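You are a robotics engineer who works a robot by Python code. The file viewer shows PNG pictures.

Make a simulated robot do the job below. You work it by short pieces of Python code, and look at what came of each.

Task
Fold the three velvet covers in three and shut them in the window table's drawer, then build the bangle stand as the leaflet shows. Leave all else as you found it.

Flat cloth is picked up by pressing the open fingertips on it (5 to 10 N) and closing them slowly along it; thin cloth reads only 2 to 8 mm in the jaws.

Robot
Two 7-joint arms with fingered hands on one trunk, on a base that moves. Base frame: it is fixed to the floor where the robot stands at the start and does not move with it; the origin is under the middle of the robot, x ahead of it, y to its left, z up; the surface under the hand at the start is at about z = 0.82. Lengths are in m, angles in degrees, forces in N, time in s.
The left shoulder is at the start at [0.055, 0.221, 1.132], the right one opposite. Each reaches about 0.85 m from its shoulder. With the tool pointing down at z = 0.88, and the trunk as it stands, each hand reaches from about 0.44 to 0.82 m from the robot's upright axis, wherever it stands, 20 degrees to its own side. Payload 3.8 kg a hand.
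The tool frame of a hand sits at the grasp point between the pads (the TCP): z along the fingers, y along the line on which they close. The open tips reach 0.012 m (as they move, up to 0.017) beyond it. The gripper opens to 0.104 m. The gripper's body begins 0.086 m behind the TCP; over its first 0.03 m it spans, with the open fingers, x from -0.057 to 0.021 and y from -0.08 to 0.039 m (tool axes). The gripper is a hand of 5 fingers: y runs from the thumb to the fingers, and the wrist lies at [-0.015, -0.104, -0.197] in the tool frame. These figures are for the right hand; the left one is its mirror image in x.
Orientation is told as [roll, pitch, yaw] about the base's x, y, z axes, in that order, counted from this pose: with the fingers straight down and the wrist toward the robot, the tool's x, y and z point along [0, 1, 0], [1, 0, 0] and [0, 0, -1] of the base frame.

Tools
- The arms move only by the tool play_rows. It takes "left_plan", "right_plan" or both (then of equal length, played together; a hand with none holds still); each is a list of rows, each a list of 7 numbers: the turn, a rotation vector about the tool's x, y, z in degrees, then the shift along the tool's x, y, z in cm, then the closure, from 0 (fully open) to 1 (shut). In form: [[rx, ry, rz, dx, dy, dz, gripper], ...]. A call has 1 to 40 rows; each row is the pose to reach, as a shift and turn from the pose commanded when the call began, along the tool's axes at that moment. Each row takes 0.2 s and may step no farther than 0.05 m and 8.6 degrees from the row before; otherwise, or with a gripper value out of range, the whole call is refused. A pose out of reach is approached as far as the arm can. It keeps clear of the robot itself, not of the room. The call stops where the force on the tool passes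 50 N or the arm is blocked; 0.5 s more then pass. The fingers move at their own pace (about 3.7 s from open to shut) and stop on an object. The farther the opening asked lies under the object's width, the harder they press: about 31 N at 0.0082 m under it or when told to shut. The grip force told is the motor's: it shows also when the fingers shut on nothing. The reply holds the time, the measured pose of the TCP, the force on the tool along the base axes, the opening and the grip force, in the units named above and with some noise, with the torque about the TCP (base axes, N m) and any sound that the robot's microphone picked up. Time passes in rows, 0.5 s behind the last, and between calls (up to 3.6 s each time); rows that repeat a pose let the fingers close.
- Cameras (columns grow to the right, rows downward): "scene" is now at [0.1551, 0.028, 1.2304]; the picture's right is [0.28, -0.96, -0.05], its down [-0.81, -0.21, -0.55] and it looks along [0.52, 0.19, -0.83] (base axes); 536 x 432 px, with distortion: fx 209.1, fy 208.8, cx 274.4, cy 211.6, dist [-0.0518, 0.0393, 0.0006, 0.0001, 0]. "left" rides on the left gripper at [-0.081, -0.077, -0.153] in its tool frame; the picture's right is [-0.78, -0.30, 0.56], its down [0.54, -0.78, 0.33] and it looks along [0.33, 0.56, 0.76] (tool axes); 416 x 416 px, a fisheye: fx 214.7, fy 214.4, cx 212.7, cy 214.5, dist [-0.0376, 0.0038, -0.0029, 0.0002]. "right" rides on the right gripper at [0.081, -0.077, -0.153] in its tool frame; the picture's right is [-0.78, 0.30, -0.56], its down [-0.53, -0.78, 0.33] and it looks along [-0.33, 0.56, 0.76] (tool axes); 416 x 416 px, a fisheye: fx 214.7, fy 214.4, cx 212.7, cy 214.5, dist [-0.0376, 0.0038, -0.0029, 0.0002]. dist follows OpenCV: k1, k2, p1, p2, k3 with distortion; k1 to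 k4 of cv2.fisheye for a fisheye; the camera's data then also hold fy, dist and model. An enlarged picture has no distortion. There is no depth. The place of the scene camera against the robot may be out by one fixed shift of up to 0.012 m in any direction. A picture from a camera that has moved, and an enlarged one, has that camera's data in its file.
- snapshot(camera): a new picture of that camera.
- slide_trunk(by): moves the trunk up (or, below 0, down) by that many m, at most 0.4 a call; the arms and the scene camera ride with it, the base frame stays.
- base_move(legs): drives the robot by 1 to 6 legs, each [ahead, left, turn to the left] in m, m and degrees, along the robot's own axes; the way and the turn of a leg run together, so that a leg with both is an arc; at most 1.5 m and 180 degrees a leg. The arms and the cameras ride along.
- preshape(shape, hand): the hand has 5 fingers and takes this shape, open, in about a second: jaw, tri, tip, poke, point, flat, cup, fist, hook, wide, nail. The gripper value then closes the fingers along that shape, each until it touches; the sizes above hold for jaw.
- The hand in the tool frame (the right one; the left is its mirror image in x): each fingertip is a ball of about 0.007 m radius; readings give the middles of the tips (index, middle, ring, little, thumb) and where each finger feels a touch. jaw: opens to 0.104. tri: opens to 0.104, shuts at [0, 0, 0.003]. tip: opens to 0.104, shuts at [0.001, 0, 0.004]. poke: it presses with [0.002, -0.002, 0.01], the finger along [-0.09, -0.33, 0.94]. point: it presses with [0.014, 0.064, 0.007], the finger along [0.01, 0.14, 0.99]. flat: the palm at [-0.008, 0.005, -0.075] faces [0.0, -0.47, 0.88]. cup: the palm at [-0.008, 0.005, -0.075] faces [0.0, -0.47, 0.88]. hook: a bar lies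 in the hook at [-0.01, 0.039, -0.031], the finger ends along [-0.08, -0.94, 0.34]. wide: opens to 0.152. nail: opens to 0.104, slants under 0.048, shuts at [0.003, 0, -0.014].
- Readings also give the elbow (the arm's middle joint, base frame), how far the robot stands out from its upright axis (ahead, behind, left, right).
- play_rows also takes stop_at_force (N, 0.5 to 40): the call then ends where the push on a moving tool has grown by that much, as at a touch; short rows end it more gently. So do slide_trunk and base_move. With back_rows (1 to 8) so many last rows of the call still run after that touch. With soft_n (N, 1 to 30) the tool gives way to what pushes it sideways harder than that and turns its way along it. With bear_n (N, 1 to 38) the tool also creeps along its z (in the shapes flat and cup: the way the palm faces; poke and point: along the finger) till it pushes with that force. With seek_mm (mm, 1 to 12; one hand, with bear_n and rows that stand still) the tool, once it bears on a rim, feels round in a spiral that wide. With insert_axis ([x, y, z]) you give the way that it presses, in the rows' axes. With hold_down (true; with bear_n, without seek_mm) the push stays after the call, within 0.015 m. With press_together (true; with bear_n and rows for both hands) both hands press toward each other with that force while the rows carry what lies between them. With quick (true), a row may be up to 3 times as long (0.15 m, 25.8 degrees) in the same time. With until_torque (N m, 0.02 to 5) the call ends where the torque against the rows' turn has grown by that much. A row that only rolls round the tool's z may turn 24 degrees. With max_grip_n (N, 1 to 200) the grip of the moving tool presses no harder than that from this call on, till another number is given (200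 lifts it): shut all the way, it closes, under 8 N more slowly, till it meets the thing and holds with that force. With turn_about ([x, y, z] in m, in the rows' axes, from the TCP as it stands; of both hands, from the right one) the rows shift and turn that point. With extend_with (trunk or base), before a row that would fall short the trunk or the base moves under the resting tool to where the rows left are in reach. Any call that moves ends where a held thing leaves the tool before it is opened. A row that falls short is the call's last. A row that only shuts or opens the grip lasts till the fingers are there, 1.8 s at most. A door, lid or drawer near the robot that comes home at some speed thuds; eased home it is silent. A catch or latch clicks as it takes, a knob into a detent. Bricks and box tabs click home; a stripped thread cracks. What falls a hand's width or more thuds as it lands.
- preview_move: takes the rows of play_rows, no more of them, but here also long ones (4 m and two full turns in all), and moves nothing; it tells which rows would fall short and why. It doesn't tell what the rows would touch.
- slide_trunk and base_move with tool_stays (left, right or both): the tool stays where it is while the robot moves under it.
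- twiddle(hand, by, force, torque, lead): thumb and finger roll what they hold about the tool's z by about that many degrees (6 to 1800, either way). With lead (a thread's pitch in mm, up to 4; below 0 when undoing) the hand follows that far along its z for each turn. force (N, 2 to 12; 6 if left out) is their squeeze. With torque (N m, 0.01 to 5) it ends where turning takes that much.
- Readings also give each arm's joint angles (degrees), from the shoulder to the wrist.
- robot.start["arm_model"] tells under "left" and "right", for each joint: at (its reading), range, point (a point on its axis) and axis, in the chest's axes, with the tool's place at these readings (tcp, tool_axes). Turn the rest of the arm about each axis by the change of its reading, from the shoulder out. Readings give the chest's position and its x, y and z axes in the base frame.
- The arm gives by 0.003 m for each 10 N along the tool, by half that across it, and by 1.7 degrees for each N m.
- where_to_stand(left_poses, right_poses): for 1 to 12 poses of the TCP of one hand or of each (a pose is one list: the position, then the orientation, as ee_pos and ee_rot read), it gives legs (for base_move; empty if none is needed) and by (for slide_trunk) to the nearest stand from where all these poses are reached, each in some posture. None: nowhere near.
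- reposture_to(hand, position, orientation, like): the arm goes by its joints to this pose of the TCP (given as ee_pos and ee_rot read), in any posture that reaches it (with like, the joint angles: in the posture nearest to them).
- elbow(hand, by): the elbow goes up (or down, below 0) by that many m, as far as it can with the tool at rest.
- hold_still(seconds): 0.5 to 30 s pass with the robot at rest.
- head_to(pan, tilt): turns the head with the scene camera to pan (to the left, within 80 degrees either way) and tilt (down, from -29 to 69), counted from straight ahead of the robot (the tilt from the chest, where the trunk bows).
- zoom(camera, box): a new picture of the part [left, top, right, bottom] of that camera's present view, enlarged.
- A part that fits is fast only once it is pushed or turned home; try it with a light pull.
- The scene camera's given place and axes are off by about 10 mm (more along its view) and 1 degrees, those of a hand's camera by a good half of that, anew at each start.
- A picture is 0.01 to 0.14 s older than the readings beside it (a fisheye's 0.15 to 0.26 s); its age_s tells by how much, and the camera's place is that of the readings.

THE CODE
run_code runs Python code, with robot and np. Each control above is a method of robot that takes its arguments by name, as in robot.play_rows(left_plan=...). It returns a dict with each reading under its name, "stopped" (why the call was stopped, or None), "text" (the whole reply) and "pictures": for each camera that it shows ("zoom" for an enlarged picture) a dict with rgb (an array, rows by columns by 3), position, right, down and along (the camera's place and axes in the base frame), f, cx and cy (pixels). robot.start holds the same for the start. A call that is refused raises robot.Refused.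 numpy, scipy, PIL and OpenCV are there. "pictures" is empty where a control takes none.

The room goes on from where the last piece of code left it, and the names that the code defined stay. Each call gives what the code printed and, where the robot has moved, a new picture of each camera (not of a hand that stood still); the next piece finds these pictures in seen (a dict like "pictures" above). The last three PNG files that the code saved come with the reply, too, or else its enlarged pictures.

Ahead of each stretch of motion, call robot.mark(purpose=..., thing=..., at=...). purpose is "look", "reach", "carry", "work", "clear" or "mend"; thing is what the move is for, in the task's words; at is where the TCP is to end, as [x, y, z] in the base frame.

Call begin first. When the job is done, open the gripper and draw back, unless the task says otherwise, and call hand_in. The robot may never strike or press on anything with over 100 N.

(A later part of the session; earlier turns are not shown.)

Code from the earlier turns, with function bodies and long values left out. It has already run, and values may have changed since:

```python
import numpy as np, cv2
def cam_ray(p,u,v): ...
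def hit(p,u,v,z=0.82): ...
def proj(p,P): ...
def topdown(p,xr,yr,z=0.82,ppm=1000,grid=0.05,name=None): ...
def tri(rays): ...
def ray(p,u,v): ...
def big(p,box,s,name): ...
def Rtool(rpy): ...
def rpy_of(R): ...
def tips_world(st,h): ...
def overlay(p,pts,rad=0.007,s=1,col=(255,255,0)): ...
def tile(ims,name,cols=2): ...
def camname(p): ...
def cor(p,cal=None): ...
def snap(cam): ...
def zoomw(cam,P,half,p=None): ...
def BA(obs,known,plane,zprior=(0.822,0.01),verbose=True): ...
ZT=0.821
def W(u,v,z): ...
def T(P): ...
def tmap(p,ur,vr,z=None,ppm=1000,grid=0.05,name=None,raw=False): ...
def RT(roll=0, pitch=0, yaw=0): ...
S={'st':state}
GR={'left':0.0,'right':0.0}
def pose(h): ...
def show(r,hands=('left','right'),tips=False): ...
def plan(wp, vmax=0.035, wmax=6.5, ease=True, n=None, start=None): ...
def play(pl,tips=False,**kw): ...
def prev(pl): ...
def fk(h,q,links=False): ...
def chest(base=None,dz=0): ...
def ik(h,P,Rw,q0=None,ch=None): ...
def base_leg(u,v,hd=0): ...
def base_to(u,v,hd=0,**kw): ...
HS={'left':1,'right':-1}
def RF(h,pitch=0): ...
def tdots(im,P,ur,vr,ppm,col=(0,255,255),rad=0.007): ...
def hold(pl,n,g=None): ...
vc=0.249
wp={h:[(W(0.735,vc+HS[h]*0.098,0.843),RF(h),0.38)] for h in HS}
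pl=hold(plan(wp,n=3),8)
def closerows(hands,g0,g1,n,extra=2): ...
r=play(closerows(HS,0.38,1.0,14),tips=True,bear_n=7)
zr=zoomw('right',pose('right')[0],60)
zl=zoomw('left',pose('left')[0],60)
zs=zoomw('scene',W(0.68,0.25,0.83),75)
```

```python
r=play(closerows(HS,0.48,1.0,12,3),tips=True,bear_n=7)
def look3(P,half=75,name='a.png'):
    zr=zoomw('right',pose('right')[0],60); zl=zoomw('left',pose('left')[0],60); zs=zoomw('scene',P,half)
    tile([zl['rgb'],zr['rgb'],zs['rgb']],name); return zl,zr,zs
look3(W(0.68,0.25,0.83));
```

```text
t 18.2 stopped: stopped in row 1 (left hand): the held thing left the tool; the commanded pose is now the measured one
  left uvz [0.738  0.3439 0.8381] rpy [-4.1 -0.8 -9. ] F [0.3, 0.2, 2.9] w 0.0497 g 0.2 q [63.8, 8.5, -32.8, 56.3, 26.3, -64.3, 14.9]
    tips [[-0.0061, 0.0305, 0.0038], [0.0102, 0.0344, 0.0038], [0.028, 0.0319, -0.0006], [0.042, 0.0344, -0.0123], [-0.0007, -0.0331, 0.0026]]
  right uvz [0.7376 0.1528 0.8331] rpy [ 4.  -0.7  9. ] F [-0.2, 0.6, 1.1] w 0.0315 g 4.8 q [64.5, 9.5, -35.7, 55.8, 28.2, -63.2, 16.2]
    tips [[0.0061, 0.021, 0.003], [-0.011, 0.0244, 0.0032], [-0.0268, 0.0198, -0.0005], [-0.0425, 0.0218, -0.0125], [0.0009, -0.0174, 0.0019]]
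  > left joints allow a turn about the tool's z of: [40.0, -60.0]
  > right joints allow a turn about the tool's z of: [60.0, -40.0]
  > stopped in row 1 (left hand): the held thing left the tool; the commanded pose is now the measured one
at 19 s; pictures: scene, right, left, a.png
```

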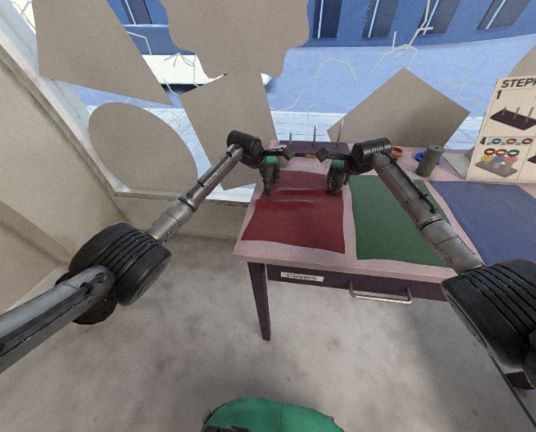

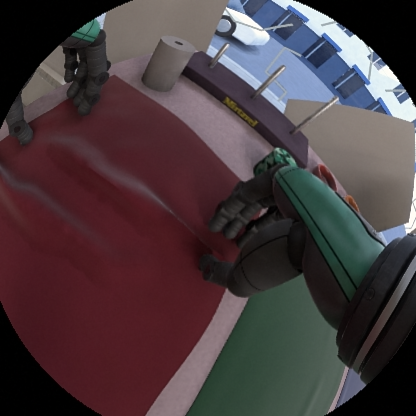

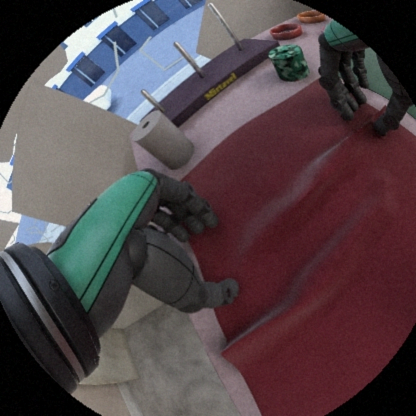

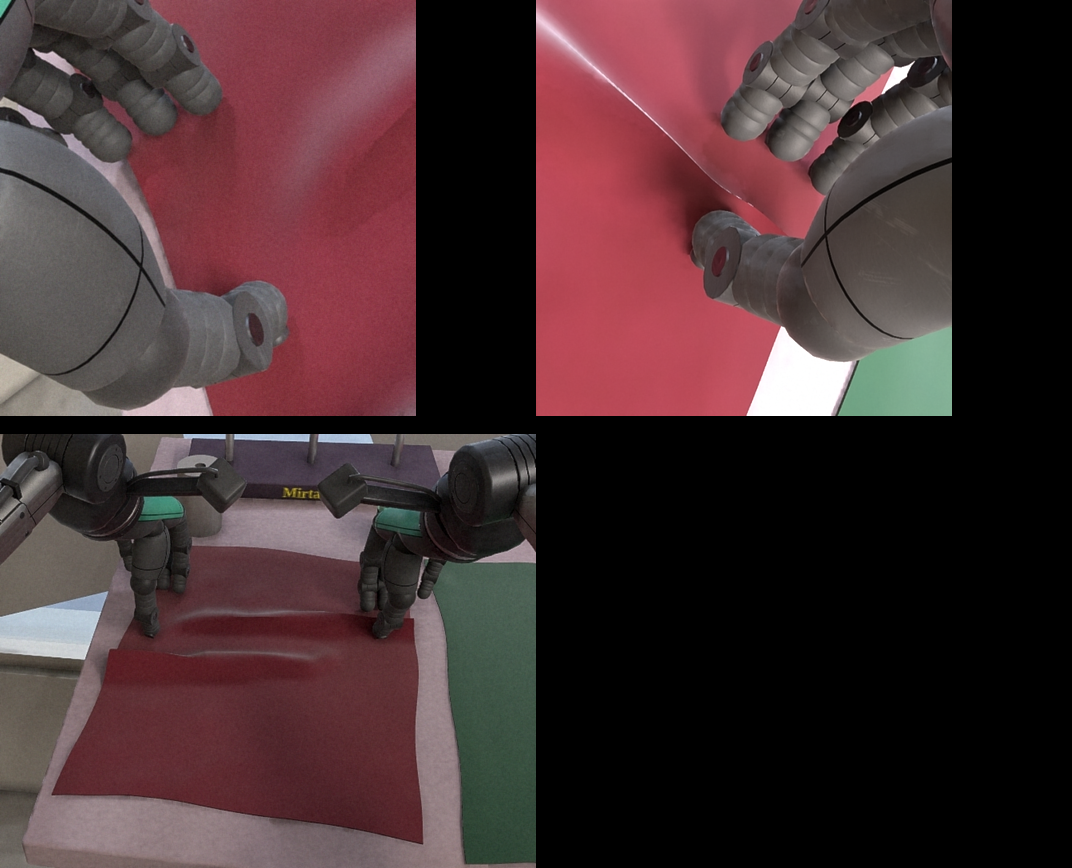

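```python
pl={h+'_plan':[[0,0,0,0,0,0,1.0]]*4 for h in HS}
r=play(pl,tips=True,bear_n=6)
look3(W(0.68,0.25,0.83));
```

```text
t 20.9 stopped: stopped in row 1 (right hand): the held thing left the tool; the commanded pose is now the measured one
  left uvz [0.7373 0.3427 0.8391] rpy [-4.1 -0.8 -9. ] F [-0.2, 0.0, 2.7] w 0.0 g 3.0 q [64.0, 8.3, -32.8, 56.1, 26.3, -64.4, 14.9]
    tips [[-0.0062, -0.0014, 0.0034], [0.0113, 0.0027, 0.0038], [0.0288, 0.0004, 0.0011], [0.0423, 0.0019, -0.0119], [0.0005, -0.0166, 0.0039]]
  right uvz [0.7393 0.1537 0.834 ] rpy [ 4.1 -1.3  9. ] F [1.2, 0.2, 5.0] w 0.0 g 0.1 q [64.4, 9.4, -35.6, 55.7, 28.0, -62.5, 16.2]
    tips [[0.008, 0.0102, 0.0061], [-0.011, 0.0044, 0.004], [-0.0279, -0.0001, 0.0004], [-0.0432, 0.0016, -0.0132], [0.0, 0.0028, 0.001]]
  > left joints allow a turn about the tool's z of: [40.0, -60.0]
  > right joints allow a turn about the tool's z of: [60.0, -40.0]
  > stopped in row 1 (right hand): the held thing left the tool; the commanded pose is now the measured one
at 24 s; pictures: scene, right, left, a.png
```

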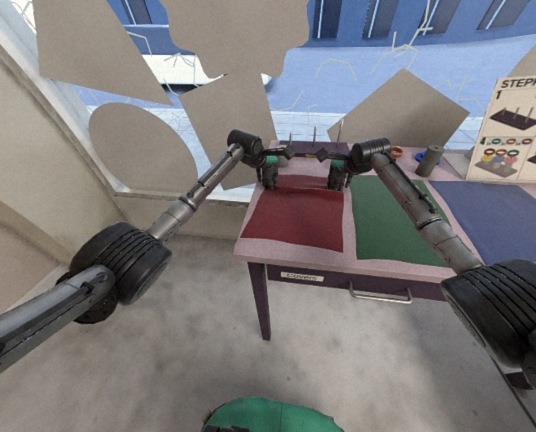

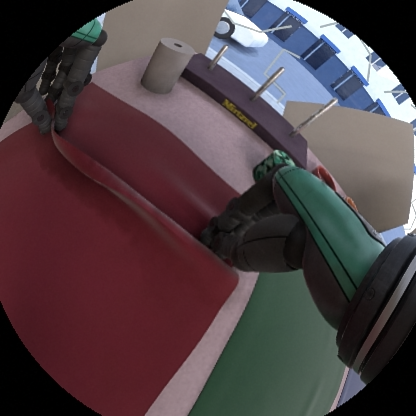

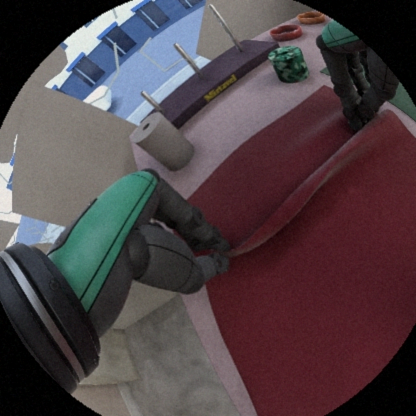

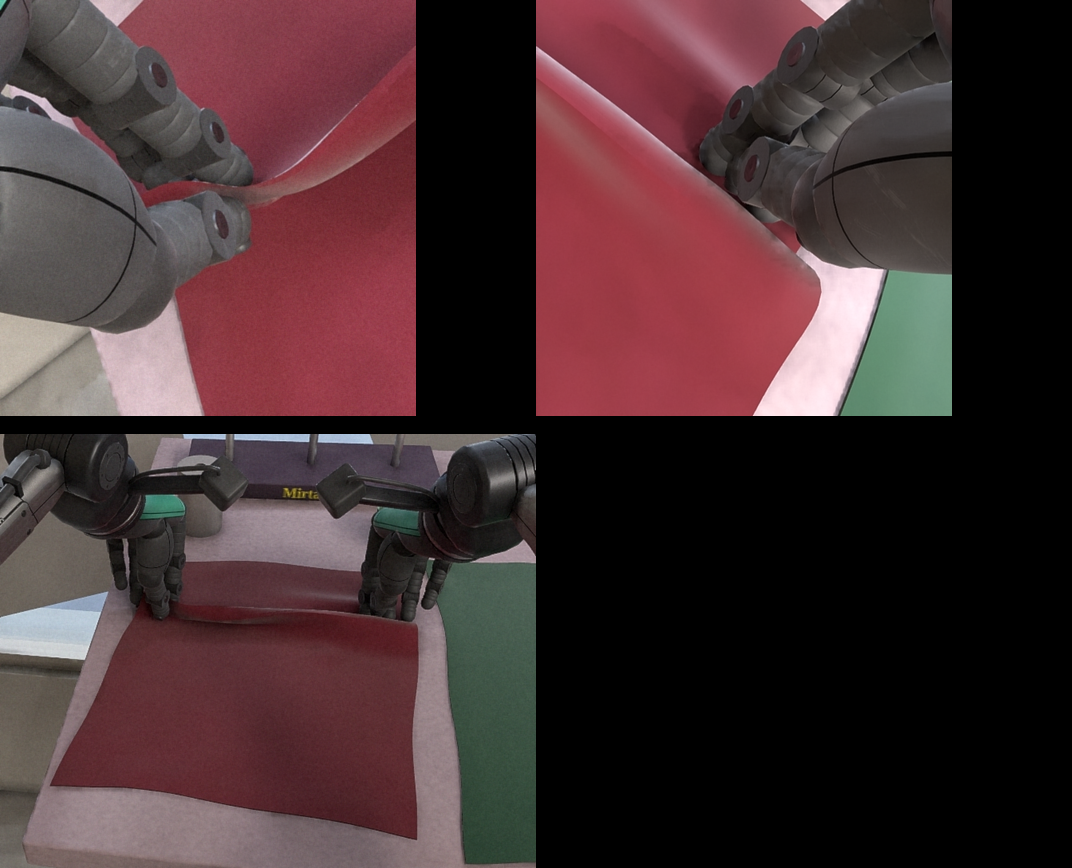

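```python
Ra=snap('right'); La=snap('left'); sa=snap('scene'); zs=zoomw('scene',W(0.68,0.25,0.83),75,sa)
rr=robot.snapshot(camera='scene'); print({k:rr[k] for k in rr if k not in('pictures','text')})
ur,vr=(0.45,0.92),(0.05,0.45)
allt=np.vstack([tips_world(S['st'],'left'),tips_world(S['st'],'right')])
tile([tdots(tmap(p,ur,vr,ppm=1000),allt,ur,vr,1000) for p in (La,zs,Ra)],'a.png',3)
zo=zoomw('left',pose('right')[0],32,La); zo2=zoomw('right',pose('left')[0],32,Ra)
tile([zo['rgb'],zo2['rgb']],'b.png')
```

```text
{'stopped': None, 'taken': ''}
at 29 s; pictures: a.png, b.png
```

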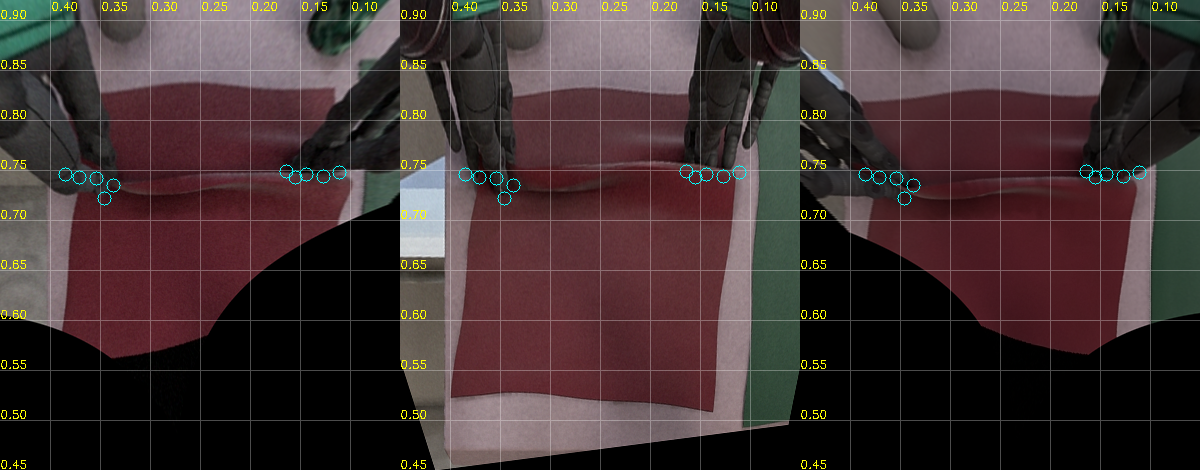

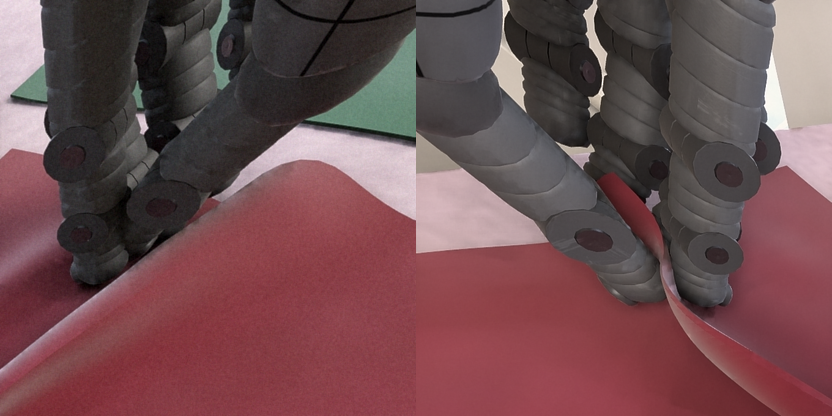

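```python
GR['left']=1.0; GR['right']=1.0
robot.mark(purpose='mend',thing='red velvet cover',at=W(0.724,0.156,0.834).tolist())
wp={'right':[(W(0.745,0.155,0.852),RF('right',-2),0.85),(W(0.738,0.157,0.866),RF('right',-3),0.6),(W(0.724,0.158,0.856),RF('right',-3),0.40)]}
pl=hold(plan(wp),1)
r=play(pl,tips=True); show(r,['left'],True)
look3(W(0.68,0.25,0.83));
```

```text
t 32.5 stopped: None
  right uvz [0.7243 0.1583 0.8531] rpy [ 3.7 -2.4  9. ] F [0.1, 0.1, -0.1] w 0.0616 g 0.1 q [61.9, 11.6, -35.6, 64.9, 26.4, -66.8, 19.3]
    tips [[0.0062, 0.0373, 0.0041], [-0.0116, 0.0381, 0.0033], [-0.0281, 0.0379, -0.0007], [-0.0422, 0.041, -0.0117], [-0.0003, -0.0388, 0.0029]]
  > right joints allow a turn about the tool's z of: [70.0, -50.0]
t 32.5 stopped: None
  left uvz [0.7381 0.3424 0.8394] rpy [-4.2 -0.9 -9. ] F [0.4, -0.4, 3.2] w 0.0 g 30.3 q [63.9, 8.3, -32.8, 56.2, 26.3, -64.3, 14.9]
    tips [[-0.007, 0.0016, 0.0036], [0.0108, 0.001, 0.003], [0.0288, 0.0004, 0.0011], [0.0423, 0.0019, -0.0119], [0.0, -0.011, 0.0031]]
  > right joints allow a turn about the tool's z of: [70.0, -50.0]
at 32 s; pictures: scene, right, a.png
```

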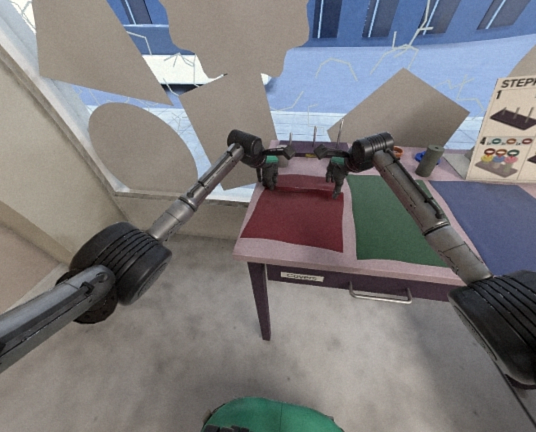

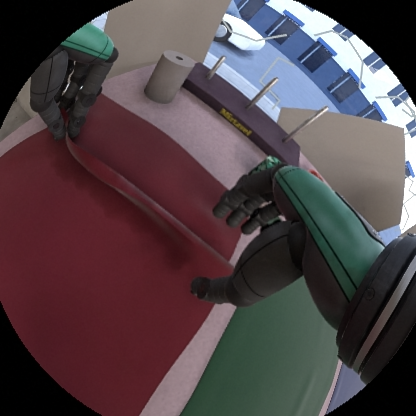

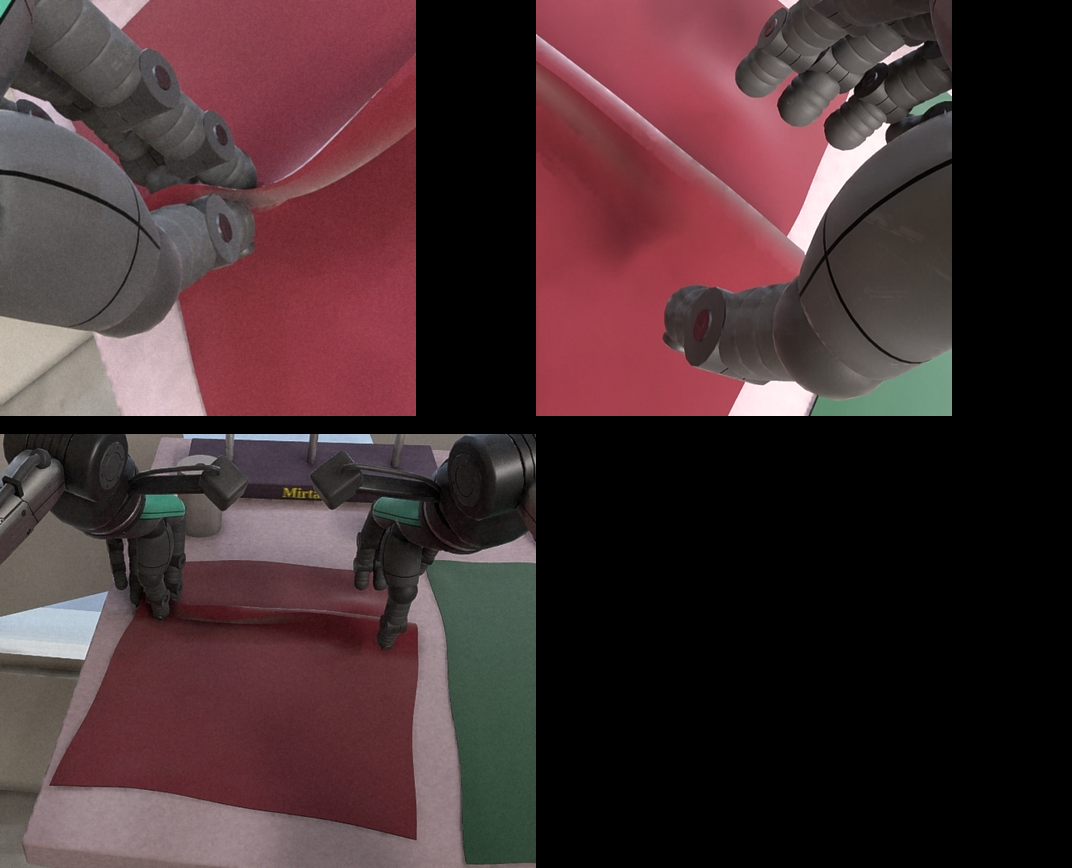

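```python
def pinchrows(h,target,R,g0,nwait=6,nclose=4):
    pl=plan({h:[(target,R,g0)]},n=2)
    hold(pl,nwait); k=h+'_plan'
    pl[k]+= [pl[k][-1][:6]+[1.0] for _ in range(nclose)]
    return pl
pl=pinchrows('right',W(0.726,0.157,0.843),RF('right',-2),0.40)
r=play(pl,tips=True,bear_n=7)
look3(W(0.68,0.25,0.83));
```

```text
t 37.6 stopped: None
  right uvz [0.7266 0.1587 0.8346] rpy [ 4.4 -2.6  9. ] F [0.1, 0.5, 6.7] w 0.0 g 31.2 q [60.9, 11.0, -35.5, 62.5, 26.3, -63.5, 18.6]
    tips [[0.0061, 0.0012, 0.0039], [-0.0103, -0.0013, 0.0036], [-0.0282, -0.0001, -0.0002], [-0.0416, 0.0026, -0.0117], [0.0021, -0.0098, 0.003]]
  > left_mean force: [0.61, -0.28, 3.03]
  > right_mean force: [-0.63, -0.26, 6.06]
  > right joints allow a turn about the tool's z of: [70.0, -50.0]
at 38 s; pictures: scene, right, a.png
```

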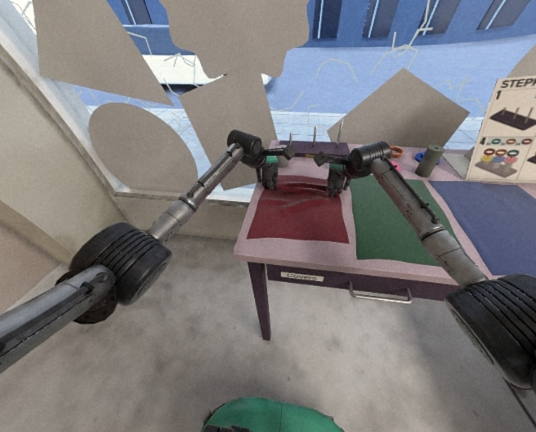

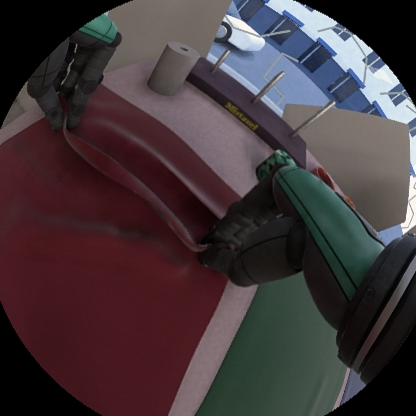

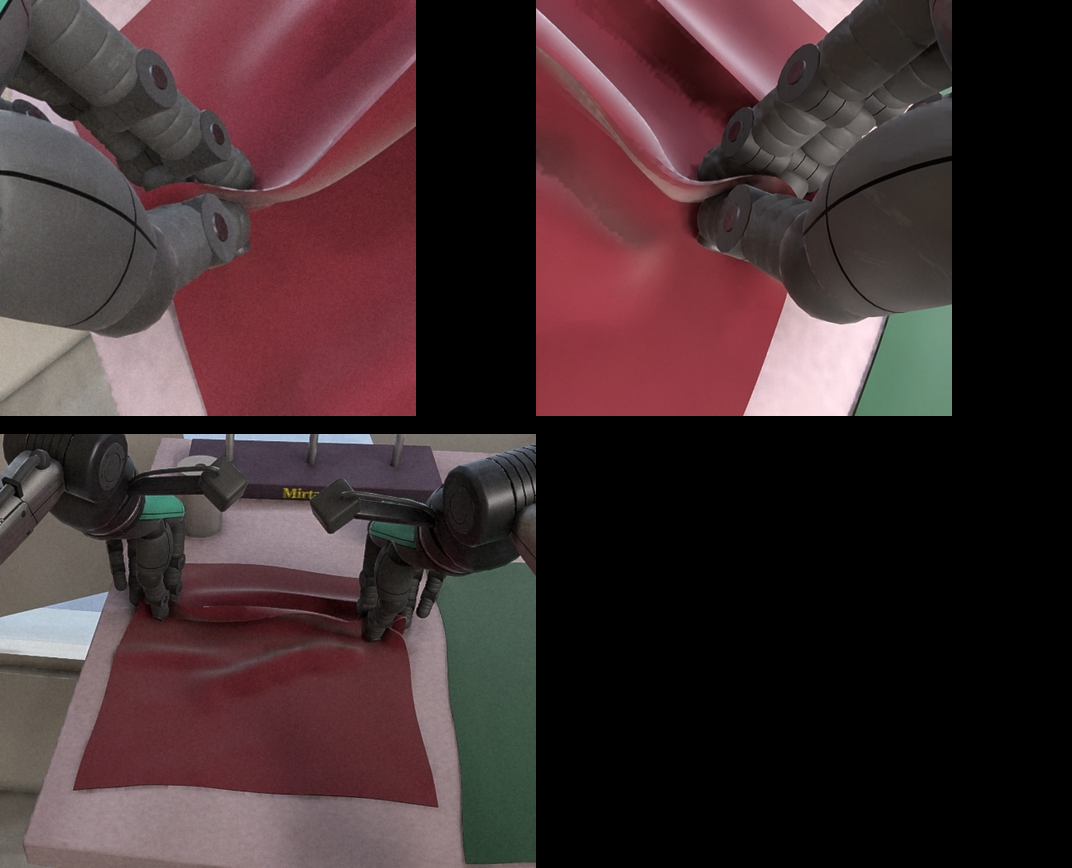

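```python
robot.mark(purpose='work',thing='red velvet cover',at=W(0.55,0.158,0.845).tolist())
wp={'left':[(W(0.725,0.344,0.875),RF('left',-3),1.0),(W(0.655,0.347,0.928),RF('left',-10),1.0)],
    'right':[(W(0.715,0.158,0.871),RF('right',-3),1.0),(W(0.65,0.157,0.924),RF('right',-10),1.0)]}
pl=plan(wp,vmax=0.02); 
r=play(pl,tips=True)
zl,zr,zs=look3(W(0.65,0.25,0.85),85)
```

```text
t 39.9 stopped: None
  left uvz [0.6562 0.3475 0.9268] rpy [-4.1 -9.7 -8.8] F [0.3, 0.1, 0.3] w 0.0 g 30.8 q [51.6, 19.3, -30.2, 96.7, 22.0, -78.9, 25.2]
    tips [[-0.007, 0.0016, 0.0036], [0.0108, 0.001, 0.003], [0.0288, 0.0004, 0.0011], [0.0423, 0.0019, -0.0119], [0.0012, -0.0103, 0.0029]]
  right uvz [0.6506 0.156  0.9188] rpy [ 3.8 -9.5  9. ] F [0.0, 0.3, -0.5] w 0.0 g 31.3 q [51.7, 20.7, -33.1, 97.6, 22.4, -78.3, 27.8]
    tips [[0.0061, 0.0012, 0.0039], [-0.0103, -0.0013, 0.0036], [-0.0282, -0.0001, -0.0002], [-0.0416, 0.0026, -0.0117], [0.0021, -0.0098, 0.003]]
  > left joints allow a turn about the tool's z of: [110.0, -110.0]
  > right joints allow a turn about the tool's z of: [100.0, -120.0]
at 40 s; pictures: scene, right, left, a.png
```

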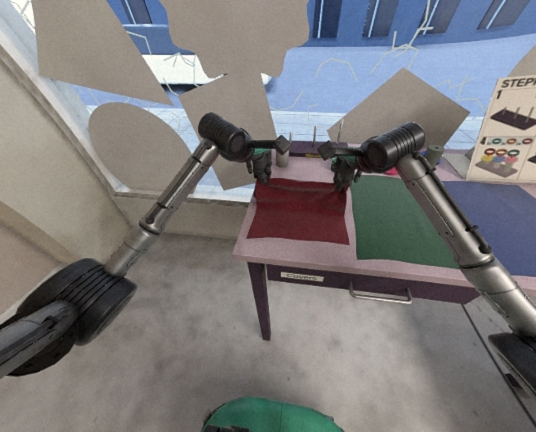

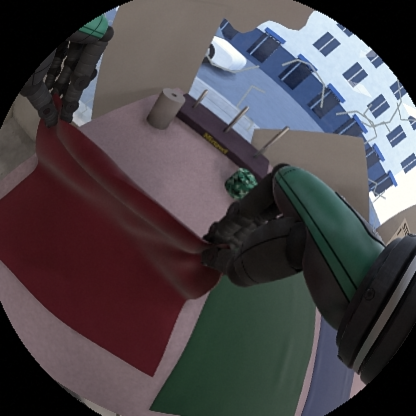

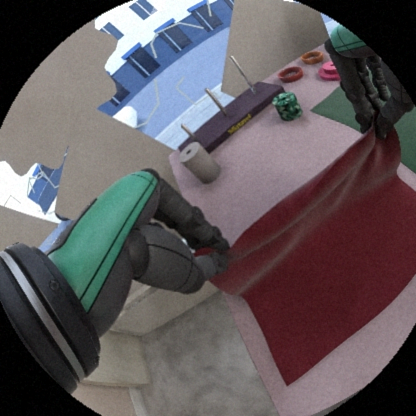

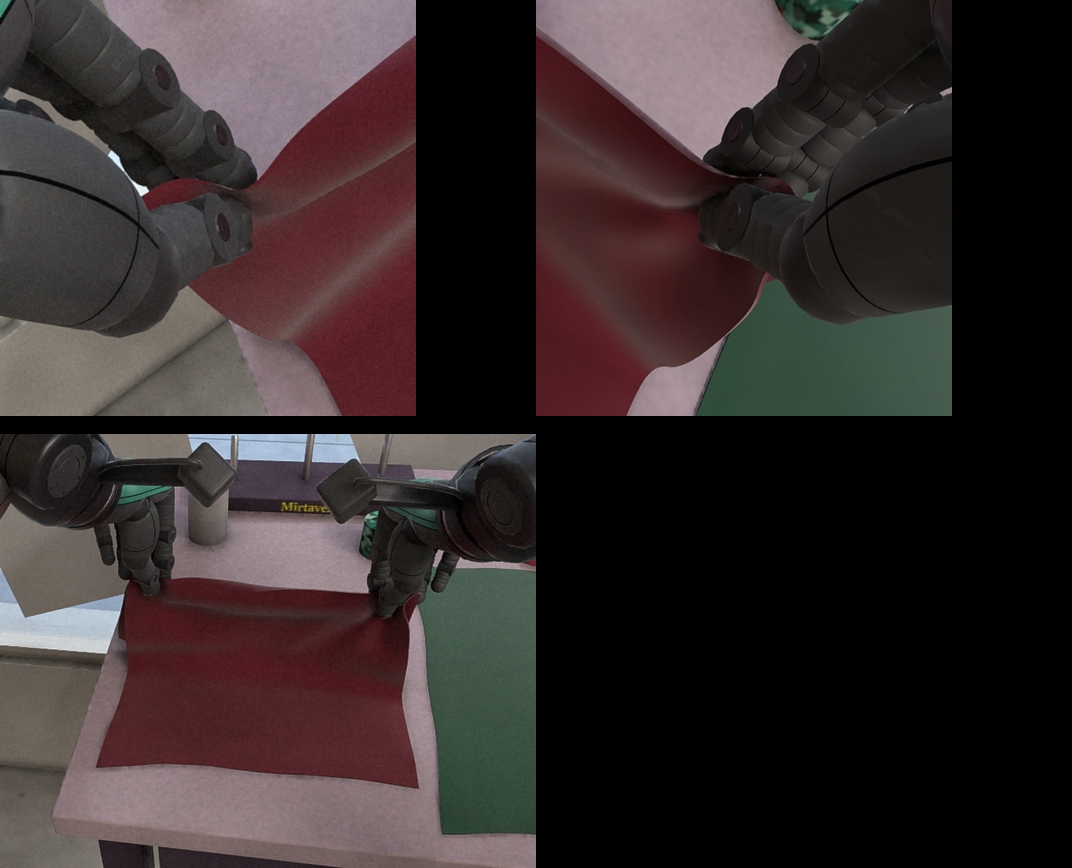

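```python
for px in [(97,767-434),(255,770-434),(419,788-434)]:
    print(T(hit(cor(zs),*px,ZT+0.001)))
Ra=snap('right'); La=snap('left')
print(T(hit(cor(Ra),154,376,ZT+.001)),T(hit(cor(La),287,385,ZT+.001)))
tile([tmap(p,(0.45,0.92),(0.05,0.45),ppm=1000) for p in (La,zs,Ra)],'a.png',3)
```

```text
[0.522  0.3808 0.822 ]
[0.5354 0.2505 0.822 ]
[0.5336 0.1196 0.822 ]
[0.535  0.1186 0.822 ] [0.525  0.3791 0.822 ]
at 40 s; pictures: a.png
```

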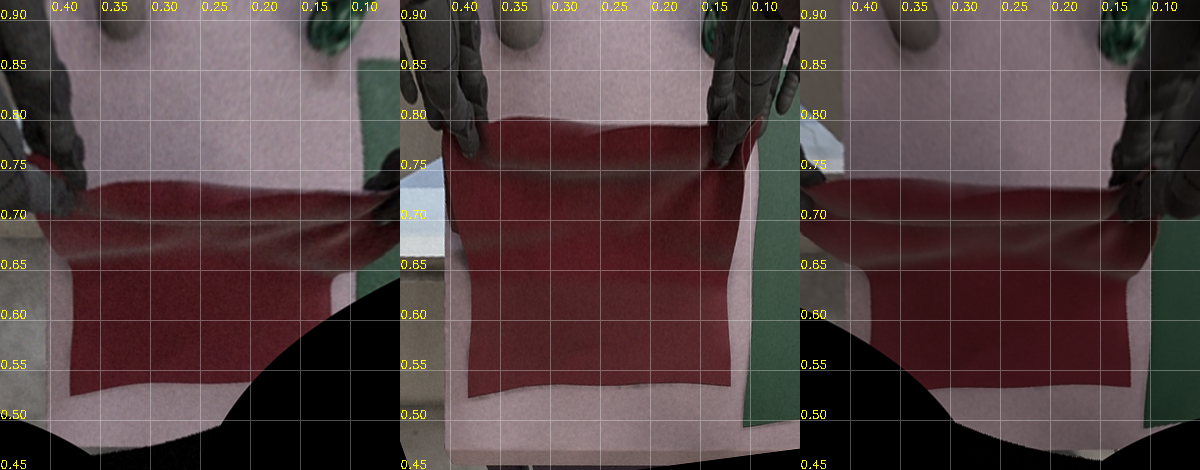

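```python
wp={'left':[(W(0.585,0.348,0.895),RF('left',-16),1.0),(W(0.535,0.349,0.850),RF('left',-20),1.0)],
    'right':[(W(0.588,0.154,0.891),RF('right',-16),1.0),(W(0.543,0.153,0.846),RF('right',-20),1.0)]}
pl=plan(wp,vmax=0.018); prev(pl)
r=play(pl)
zl,zr,zs=look3(W(0.58,0.25,0.83),85)
```

```text
preview 11 rows: every row is in reach
left fingertips at the last pose, as now bent (base frame): [[0.482, 0.417, 0.846], [0.481, 0.434, 0.847], [0.48, 0.452, 0.848], [0.477, 0.466, 0.861], [0.47, 0.425, 0.843]]
right fingertips at the last pose, as now bent (base frame): [[0.515, 0.237, 0.843], [0.518, 0.222, 0.842], [0.523, 0.204, 0.846], [0.526, 0.19, 0.858], [0.506, 0.229, 0.84]]
t 42.7 stopped: None
  left uvz [0.535  0.3488 0.8498] rpy [ -3.8 -20.3  -9.2] F [0.0, -1.2, 0.6] w 0.0 g 30.6 q [20.9, 32.1, -32.2, 125.8, 2.9, -66.5, 37.9]
  right uvz [0.5426 0.1534 0.8463] rpy [  4.1 -19.7   9. ] F [-0.3, 1.2, 0.3] w 0.0 g 31.1 q [24.5, 33.1, -35.5, 123.6, 3.4, -66.4, 40.8]
  > left joints allow a turn about the tool's z of: [240.0, -90.0]
  > right joints allow a turn about the tool's z of: [100.0, -230.0]
at 43 s; pictures: scene, right, left, a.png
```

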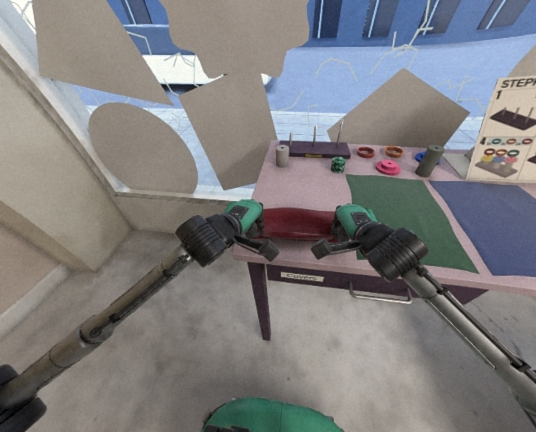

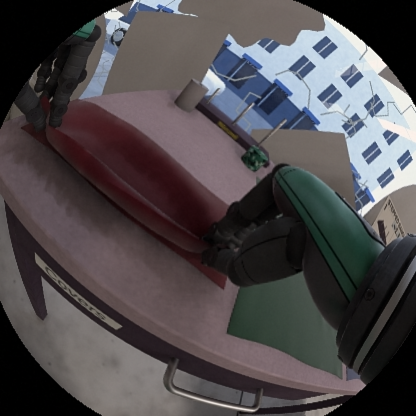

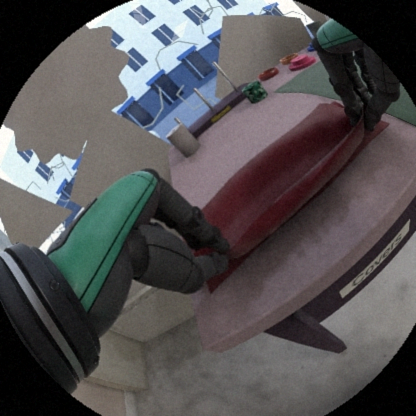

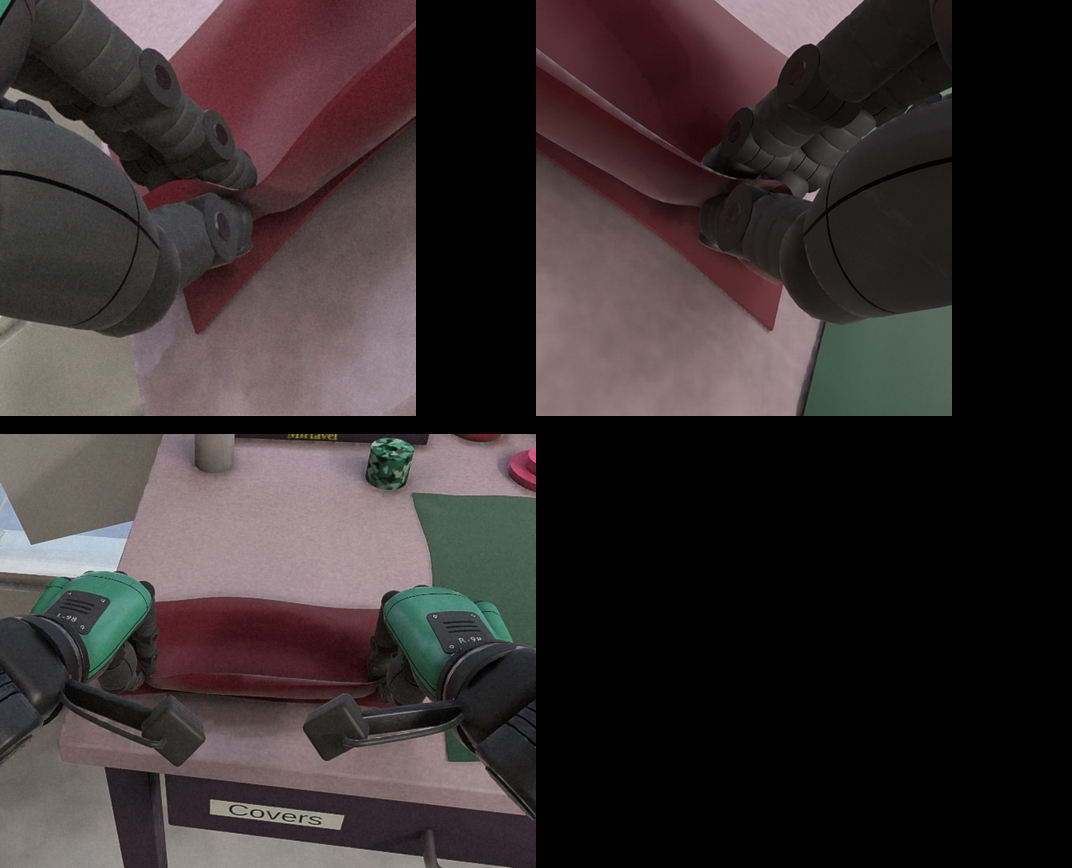

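```python
robot.mark(purpose='clear',thing='red velvet cover',at=W(0.56,0.153,0.925).tolist())
wp={'left':[(W(0.530,0.349,0.855),RF('left',-18),0.72),(W(0.528,0.350,0.885),RF('left',-12),0.55),(W(0.56,0.352,0.925),RF('left',-6),0.38)],
    'right':[(W(0.538,0.153,0.851),RF('right',-18),0.72),(W(0.536,0.152,0.881),RF('right',-12),0.55),(W(0.56,0.150,0.925),RF('right',-6),0.38)]}
pl=plan(wp,vmax=0.02,n=12)
r=play(pl)
sa=snap('scene'); zs=zoomw('scene',W(0.58,0.25,0.83),60,sa); Ra=snap('right'); La=snap('left')
tile([tmap(p,(0.45,0.75),(0.05,0.45),ppm=1000) for p in (La,zs,Ra)],'a.png',3)
zl=zoomw('left',W(0.58,0.25,0.83),75,La); zr=zoomw('right',W(0.58,0.25,0.83),75,Ra)
tile([zl['rgb'],zr['rgb'],zs['rgb']],'b.png')
```

```text
t 45.6 stopped: None
  left uvz [0.5609 0.3531 0.9245] rpy [-4.1 -6.1 -9.3] F [-0.3, -0.2, 0.2] w 0.064 g 0.0 q [41.3, 25.1, -27.7, 117.6, 23.7, -90.2, 30.4]
  right uvz [0.56   0.15   0.9247] rpy [ 3.9 -6.4  9.1] F [0.2, 0.0, -0.3] w 0.0648 g 0.1 q [43.1, 26.4, -30.7, 117.6, 24.0, -89.8, 33.3]
  > left joints allow a turn about the tool's z of: [210.0, -50.0]
  > right joints allow a turn about the tool's z of: [40.0, -210.0]
at 46 s; pictures: scene, right, left, a.png, b.png
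```

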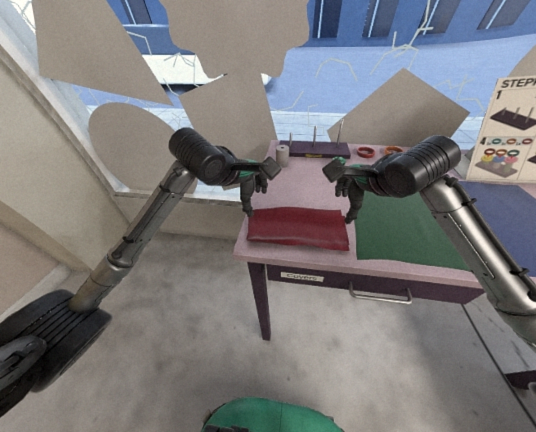

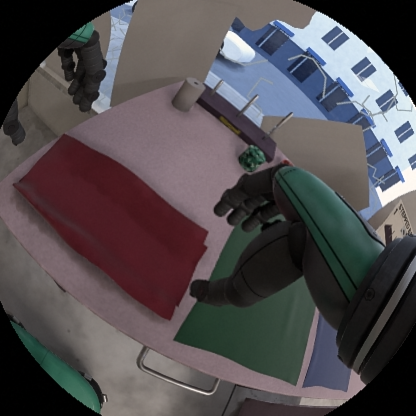

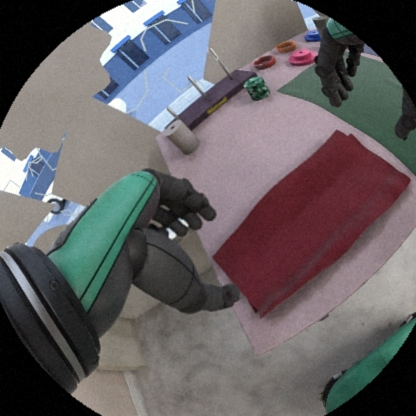

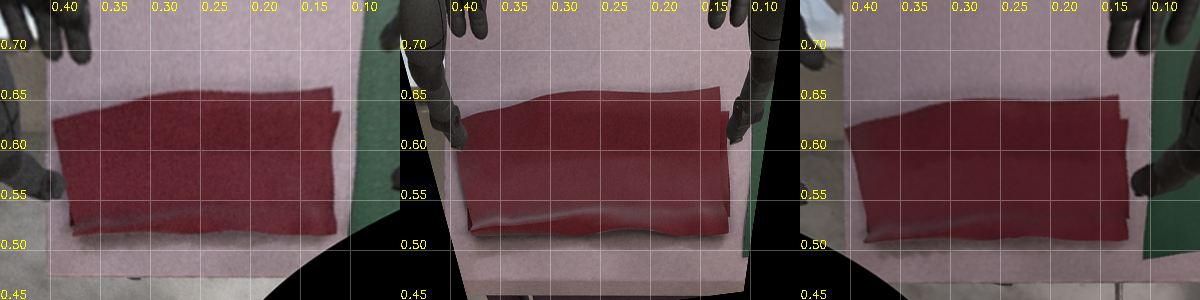

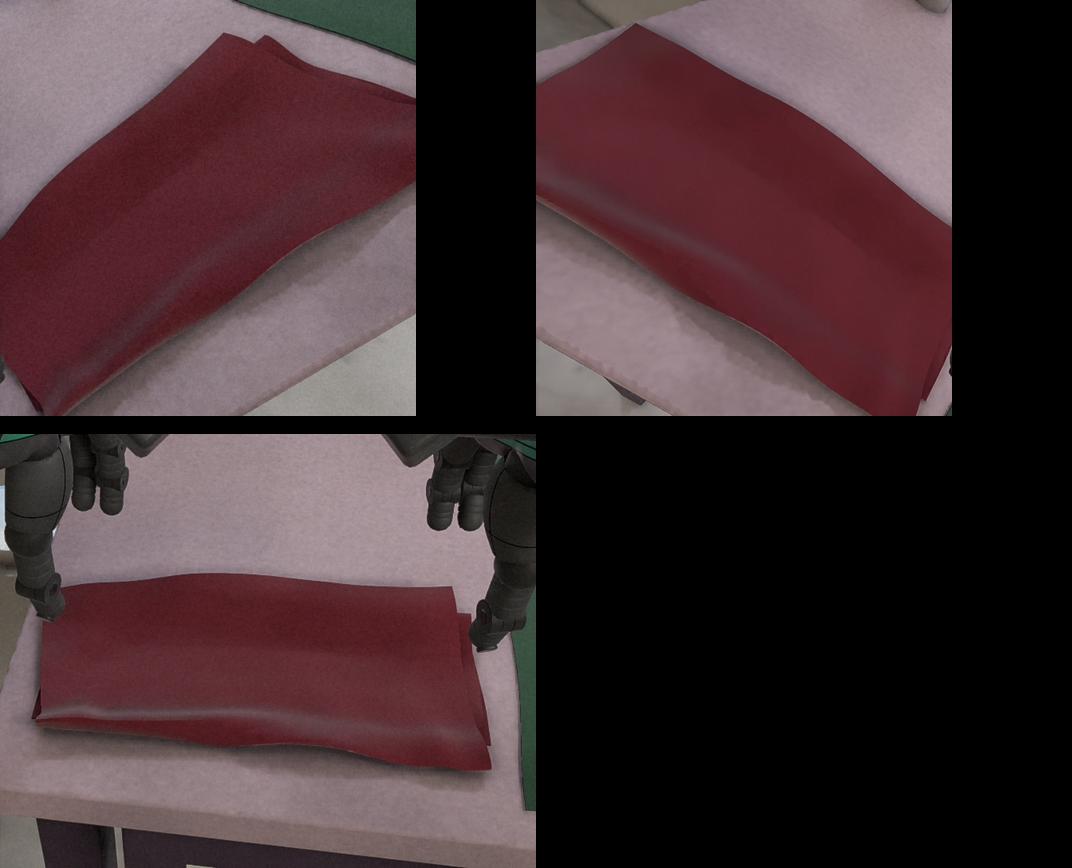

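```python
robot.mark(purpose='reach',thing='green velvet cover',at=W(0.732,-0.135,0.834).tolist())
base_to(0.02,-0.035)
sa=snap('scene'); Ra=snap('right'); La=snap('left'); zs=zoomw('scene',W(0.66,-0.03,0.83),75,sa)
tile([tmap(p,(0.45,0.92),(-0.23,0.17),ppm=1000) for p in (La,zs,Ra)],'a.png',3)
```

```text
t 48.3 stopped: None
  left uvz [0.563  0.0682 0.9242] rpy [-4.3 -6.2 -9.6] F [0.1, 0.1, 0.0] w 0.064 g 0.1 q [41.2, 25.1, -27.7, 117.6, 23.6, -90.1, 30.4]
  right uvz [ 0.561  -0.1345  0.9254] rpy [ 3.8 -6.4  8.7] F [0.3, 0.4, -0.1] w 0.0648 g 0.1 q [43.1, 26.4, -30.7, 117.6, 24.0, -89.8, 33.3]
leg [ 0.003 -0.281 -0.3  ] base uv [ 0.0193 -0.0324] -0.20000000000000107 stands [0.61, 0.33, 0.4, 0.41]
at 48 s; pictures: scene, right, left, a.png
```

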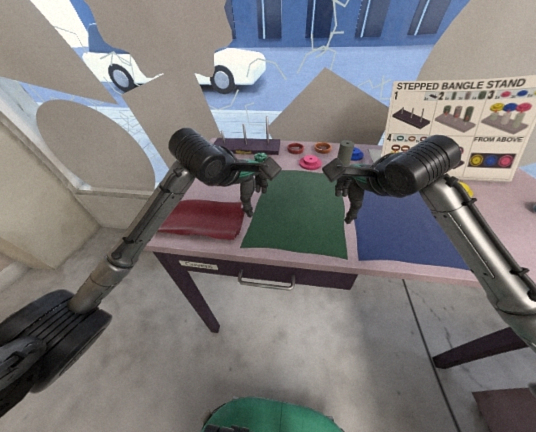

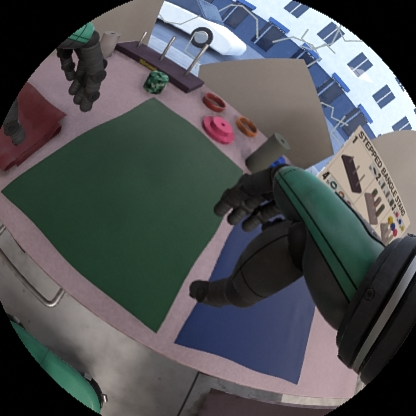

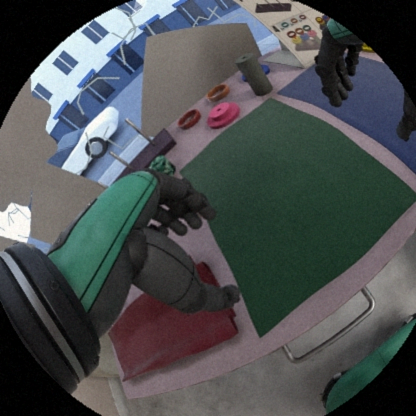

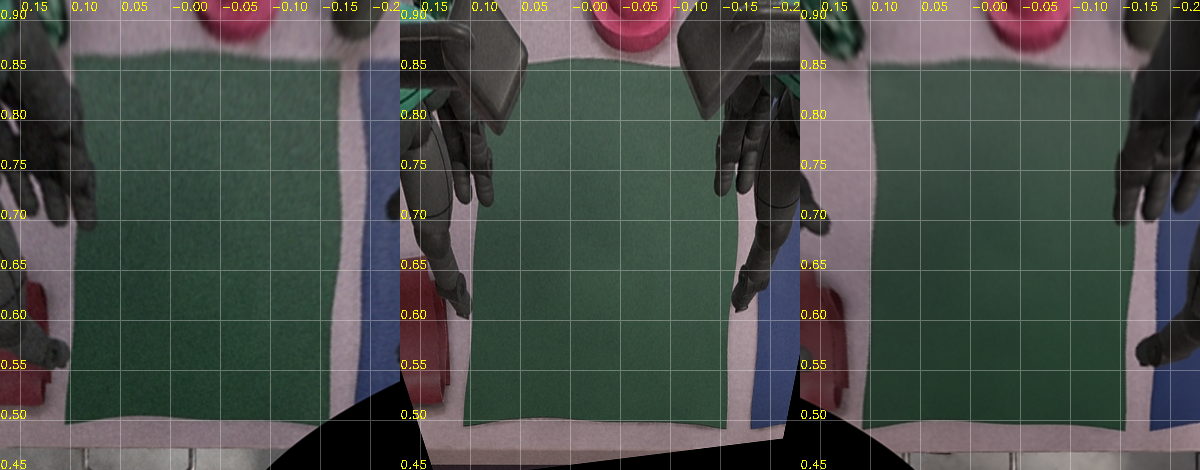

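```python
DZ={'left':0.004,'right':0.0}
def pinch2(tg,Rf,g0,F=7,nwait=7,nclose=4):
    pl=plan({h:[(tg[h],Rf[h],g0)] for h in tg},n=2)
    hold(pl,nwait)
    for k in pl: pl[k]+= [pl[k][-1][:6]+[1.0] for _ in range(nclose)]
    return play(pl,tips=True,bear_n=F)
vc=-0.0375; up=0.737
wp={h:[(W(0.68,vc+HS[h]*0.099,0.90),RF(h,-3),0.38),(W(up,vc+HS[h]*0.097,0.849+DZ[h]),RF(h,-1.5),0.38)] for h in HS}
r=play(plan(wp))
r=pinch2({h:W(up,vc+HS[h]*0.097,0.842+DZ[h]) for h in HS},{h:RF(h,-1.5) for h in HS},0.38)
zl,zr,zs=look3(W(0.68,vc,0.83));
```

```text
t 50.3 stopped: None
  left uvz [0.7369 0.0591 0.8527] rpy [-4.  -1.3 -9. ] F [-0.1, -0.1, 0.1] w 0.064 g 0.0 q [64.5, 10.8, -35.6, 59.6, 28.2, -65.7, 17.5]
  right uvz [ 0.7373 -0.1345  0.849 ] rpy [ 3.9 -1.6  9.2] F [0.2, 0.2, 0.0] w 0.0648 g 0.0 q [63.7, 9.7, -33.7, 58.9, 27.1, -65.0, 15.3]
  > left joints allow a turn about the tool's z of: [50.0, -60.0]
  > right joints allow a turn about the tool's z of: [60.0, -40.0]
t 56.0 stopped: None
  left uvz [0.7365 0.0576 0.8376] rpy [-3.9 -2.1 -9.1] F [-0.5, -1.2, 7.5] w 0.0 g 31.4 q [63.1, 10.5, -35.9, 58.7, 27.3, -63.0, 17.5]
    tips [[-0.0062, -0.0018, 0.0033], [0.0121, -0.0012, 0.0028], [0.0284, 0.0, 0.0009], [0.0418, 0.0015, -0.0137], [0.0025, -0.0027, 0.0013]]
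  right uvz [ 0.7367 -0.1336  0.8335] rpy [ 4.  -1.6  8.7] F [-1.7, 0.0, 7.0] w 0.0 g 31.0 q [63.0, 9.0, -33.9, 56.9, 26.4, -63.0, 15.6]
    tips [[0.0077, 0.0017, 0.0041], [-0.0116, -0.0032, 0.0028], [-0.0271, 0.0, 0.0002], [-0.0423, 0.0019, -0.0119], [0.0018, -0.0096, 0.0036]]
  > left_mean force: [-0.59, -0.06, 6.25]
  > right_mean force: [-0.55, 0.12, 6.24]
  > left joints allow a turn about the tool's z of: [40.0, -60.0]
  > right joints allow a turn about the tool's z of: [60.0, -40.0]
at 56 s; pictures: scene, right, left, a.png
```

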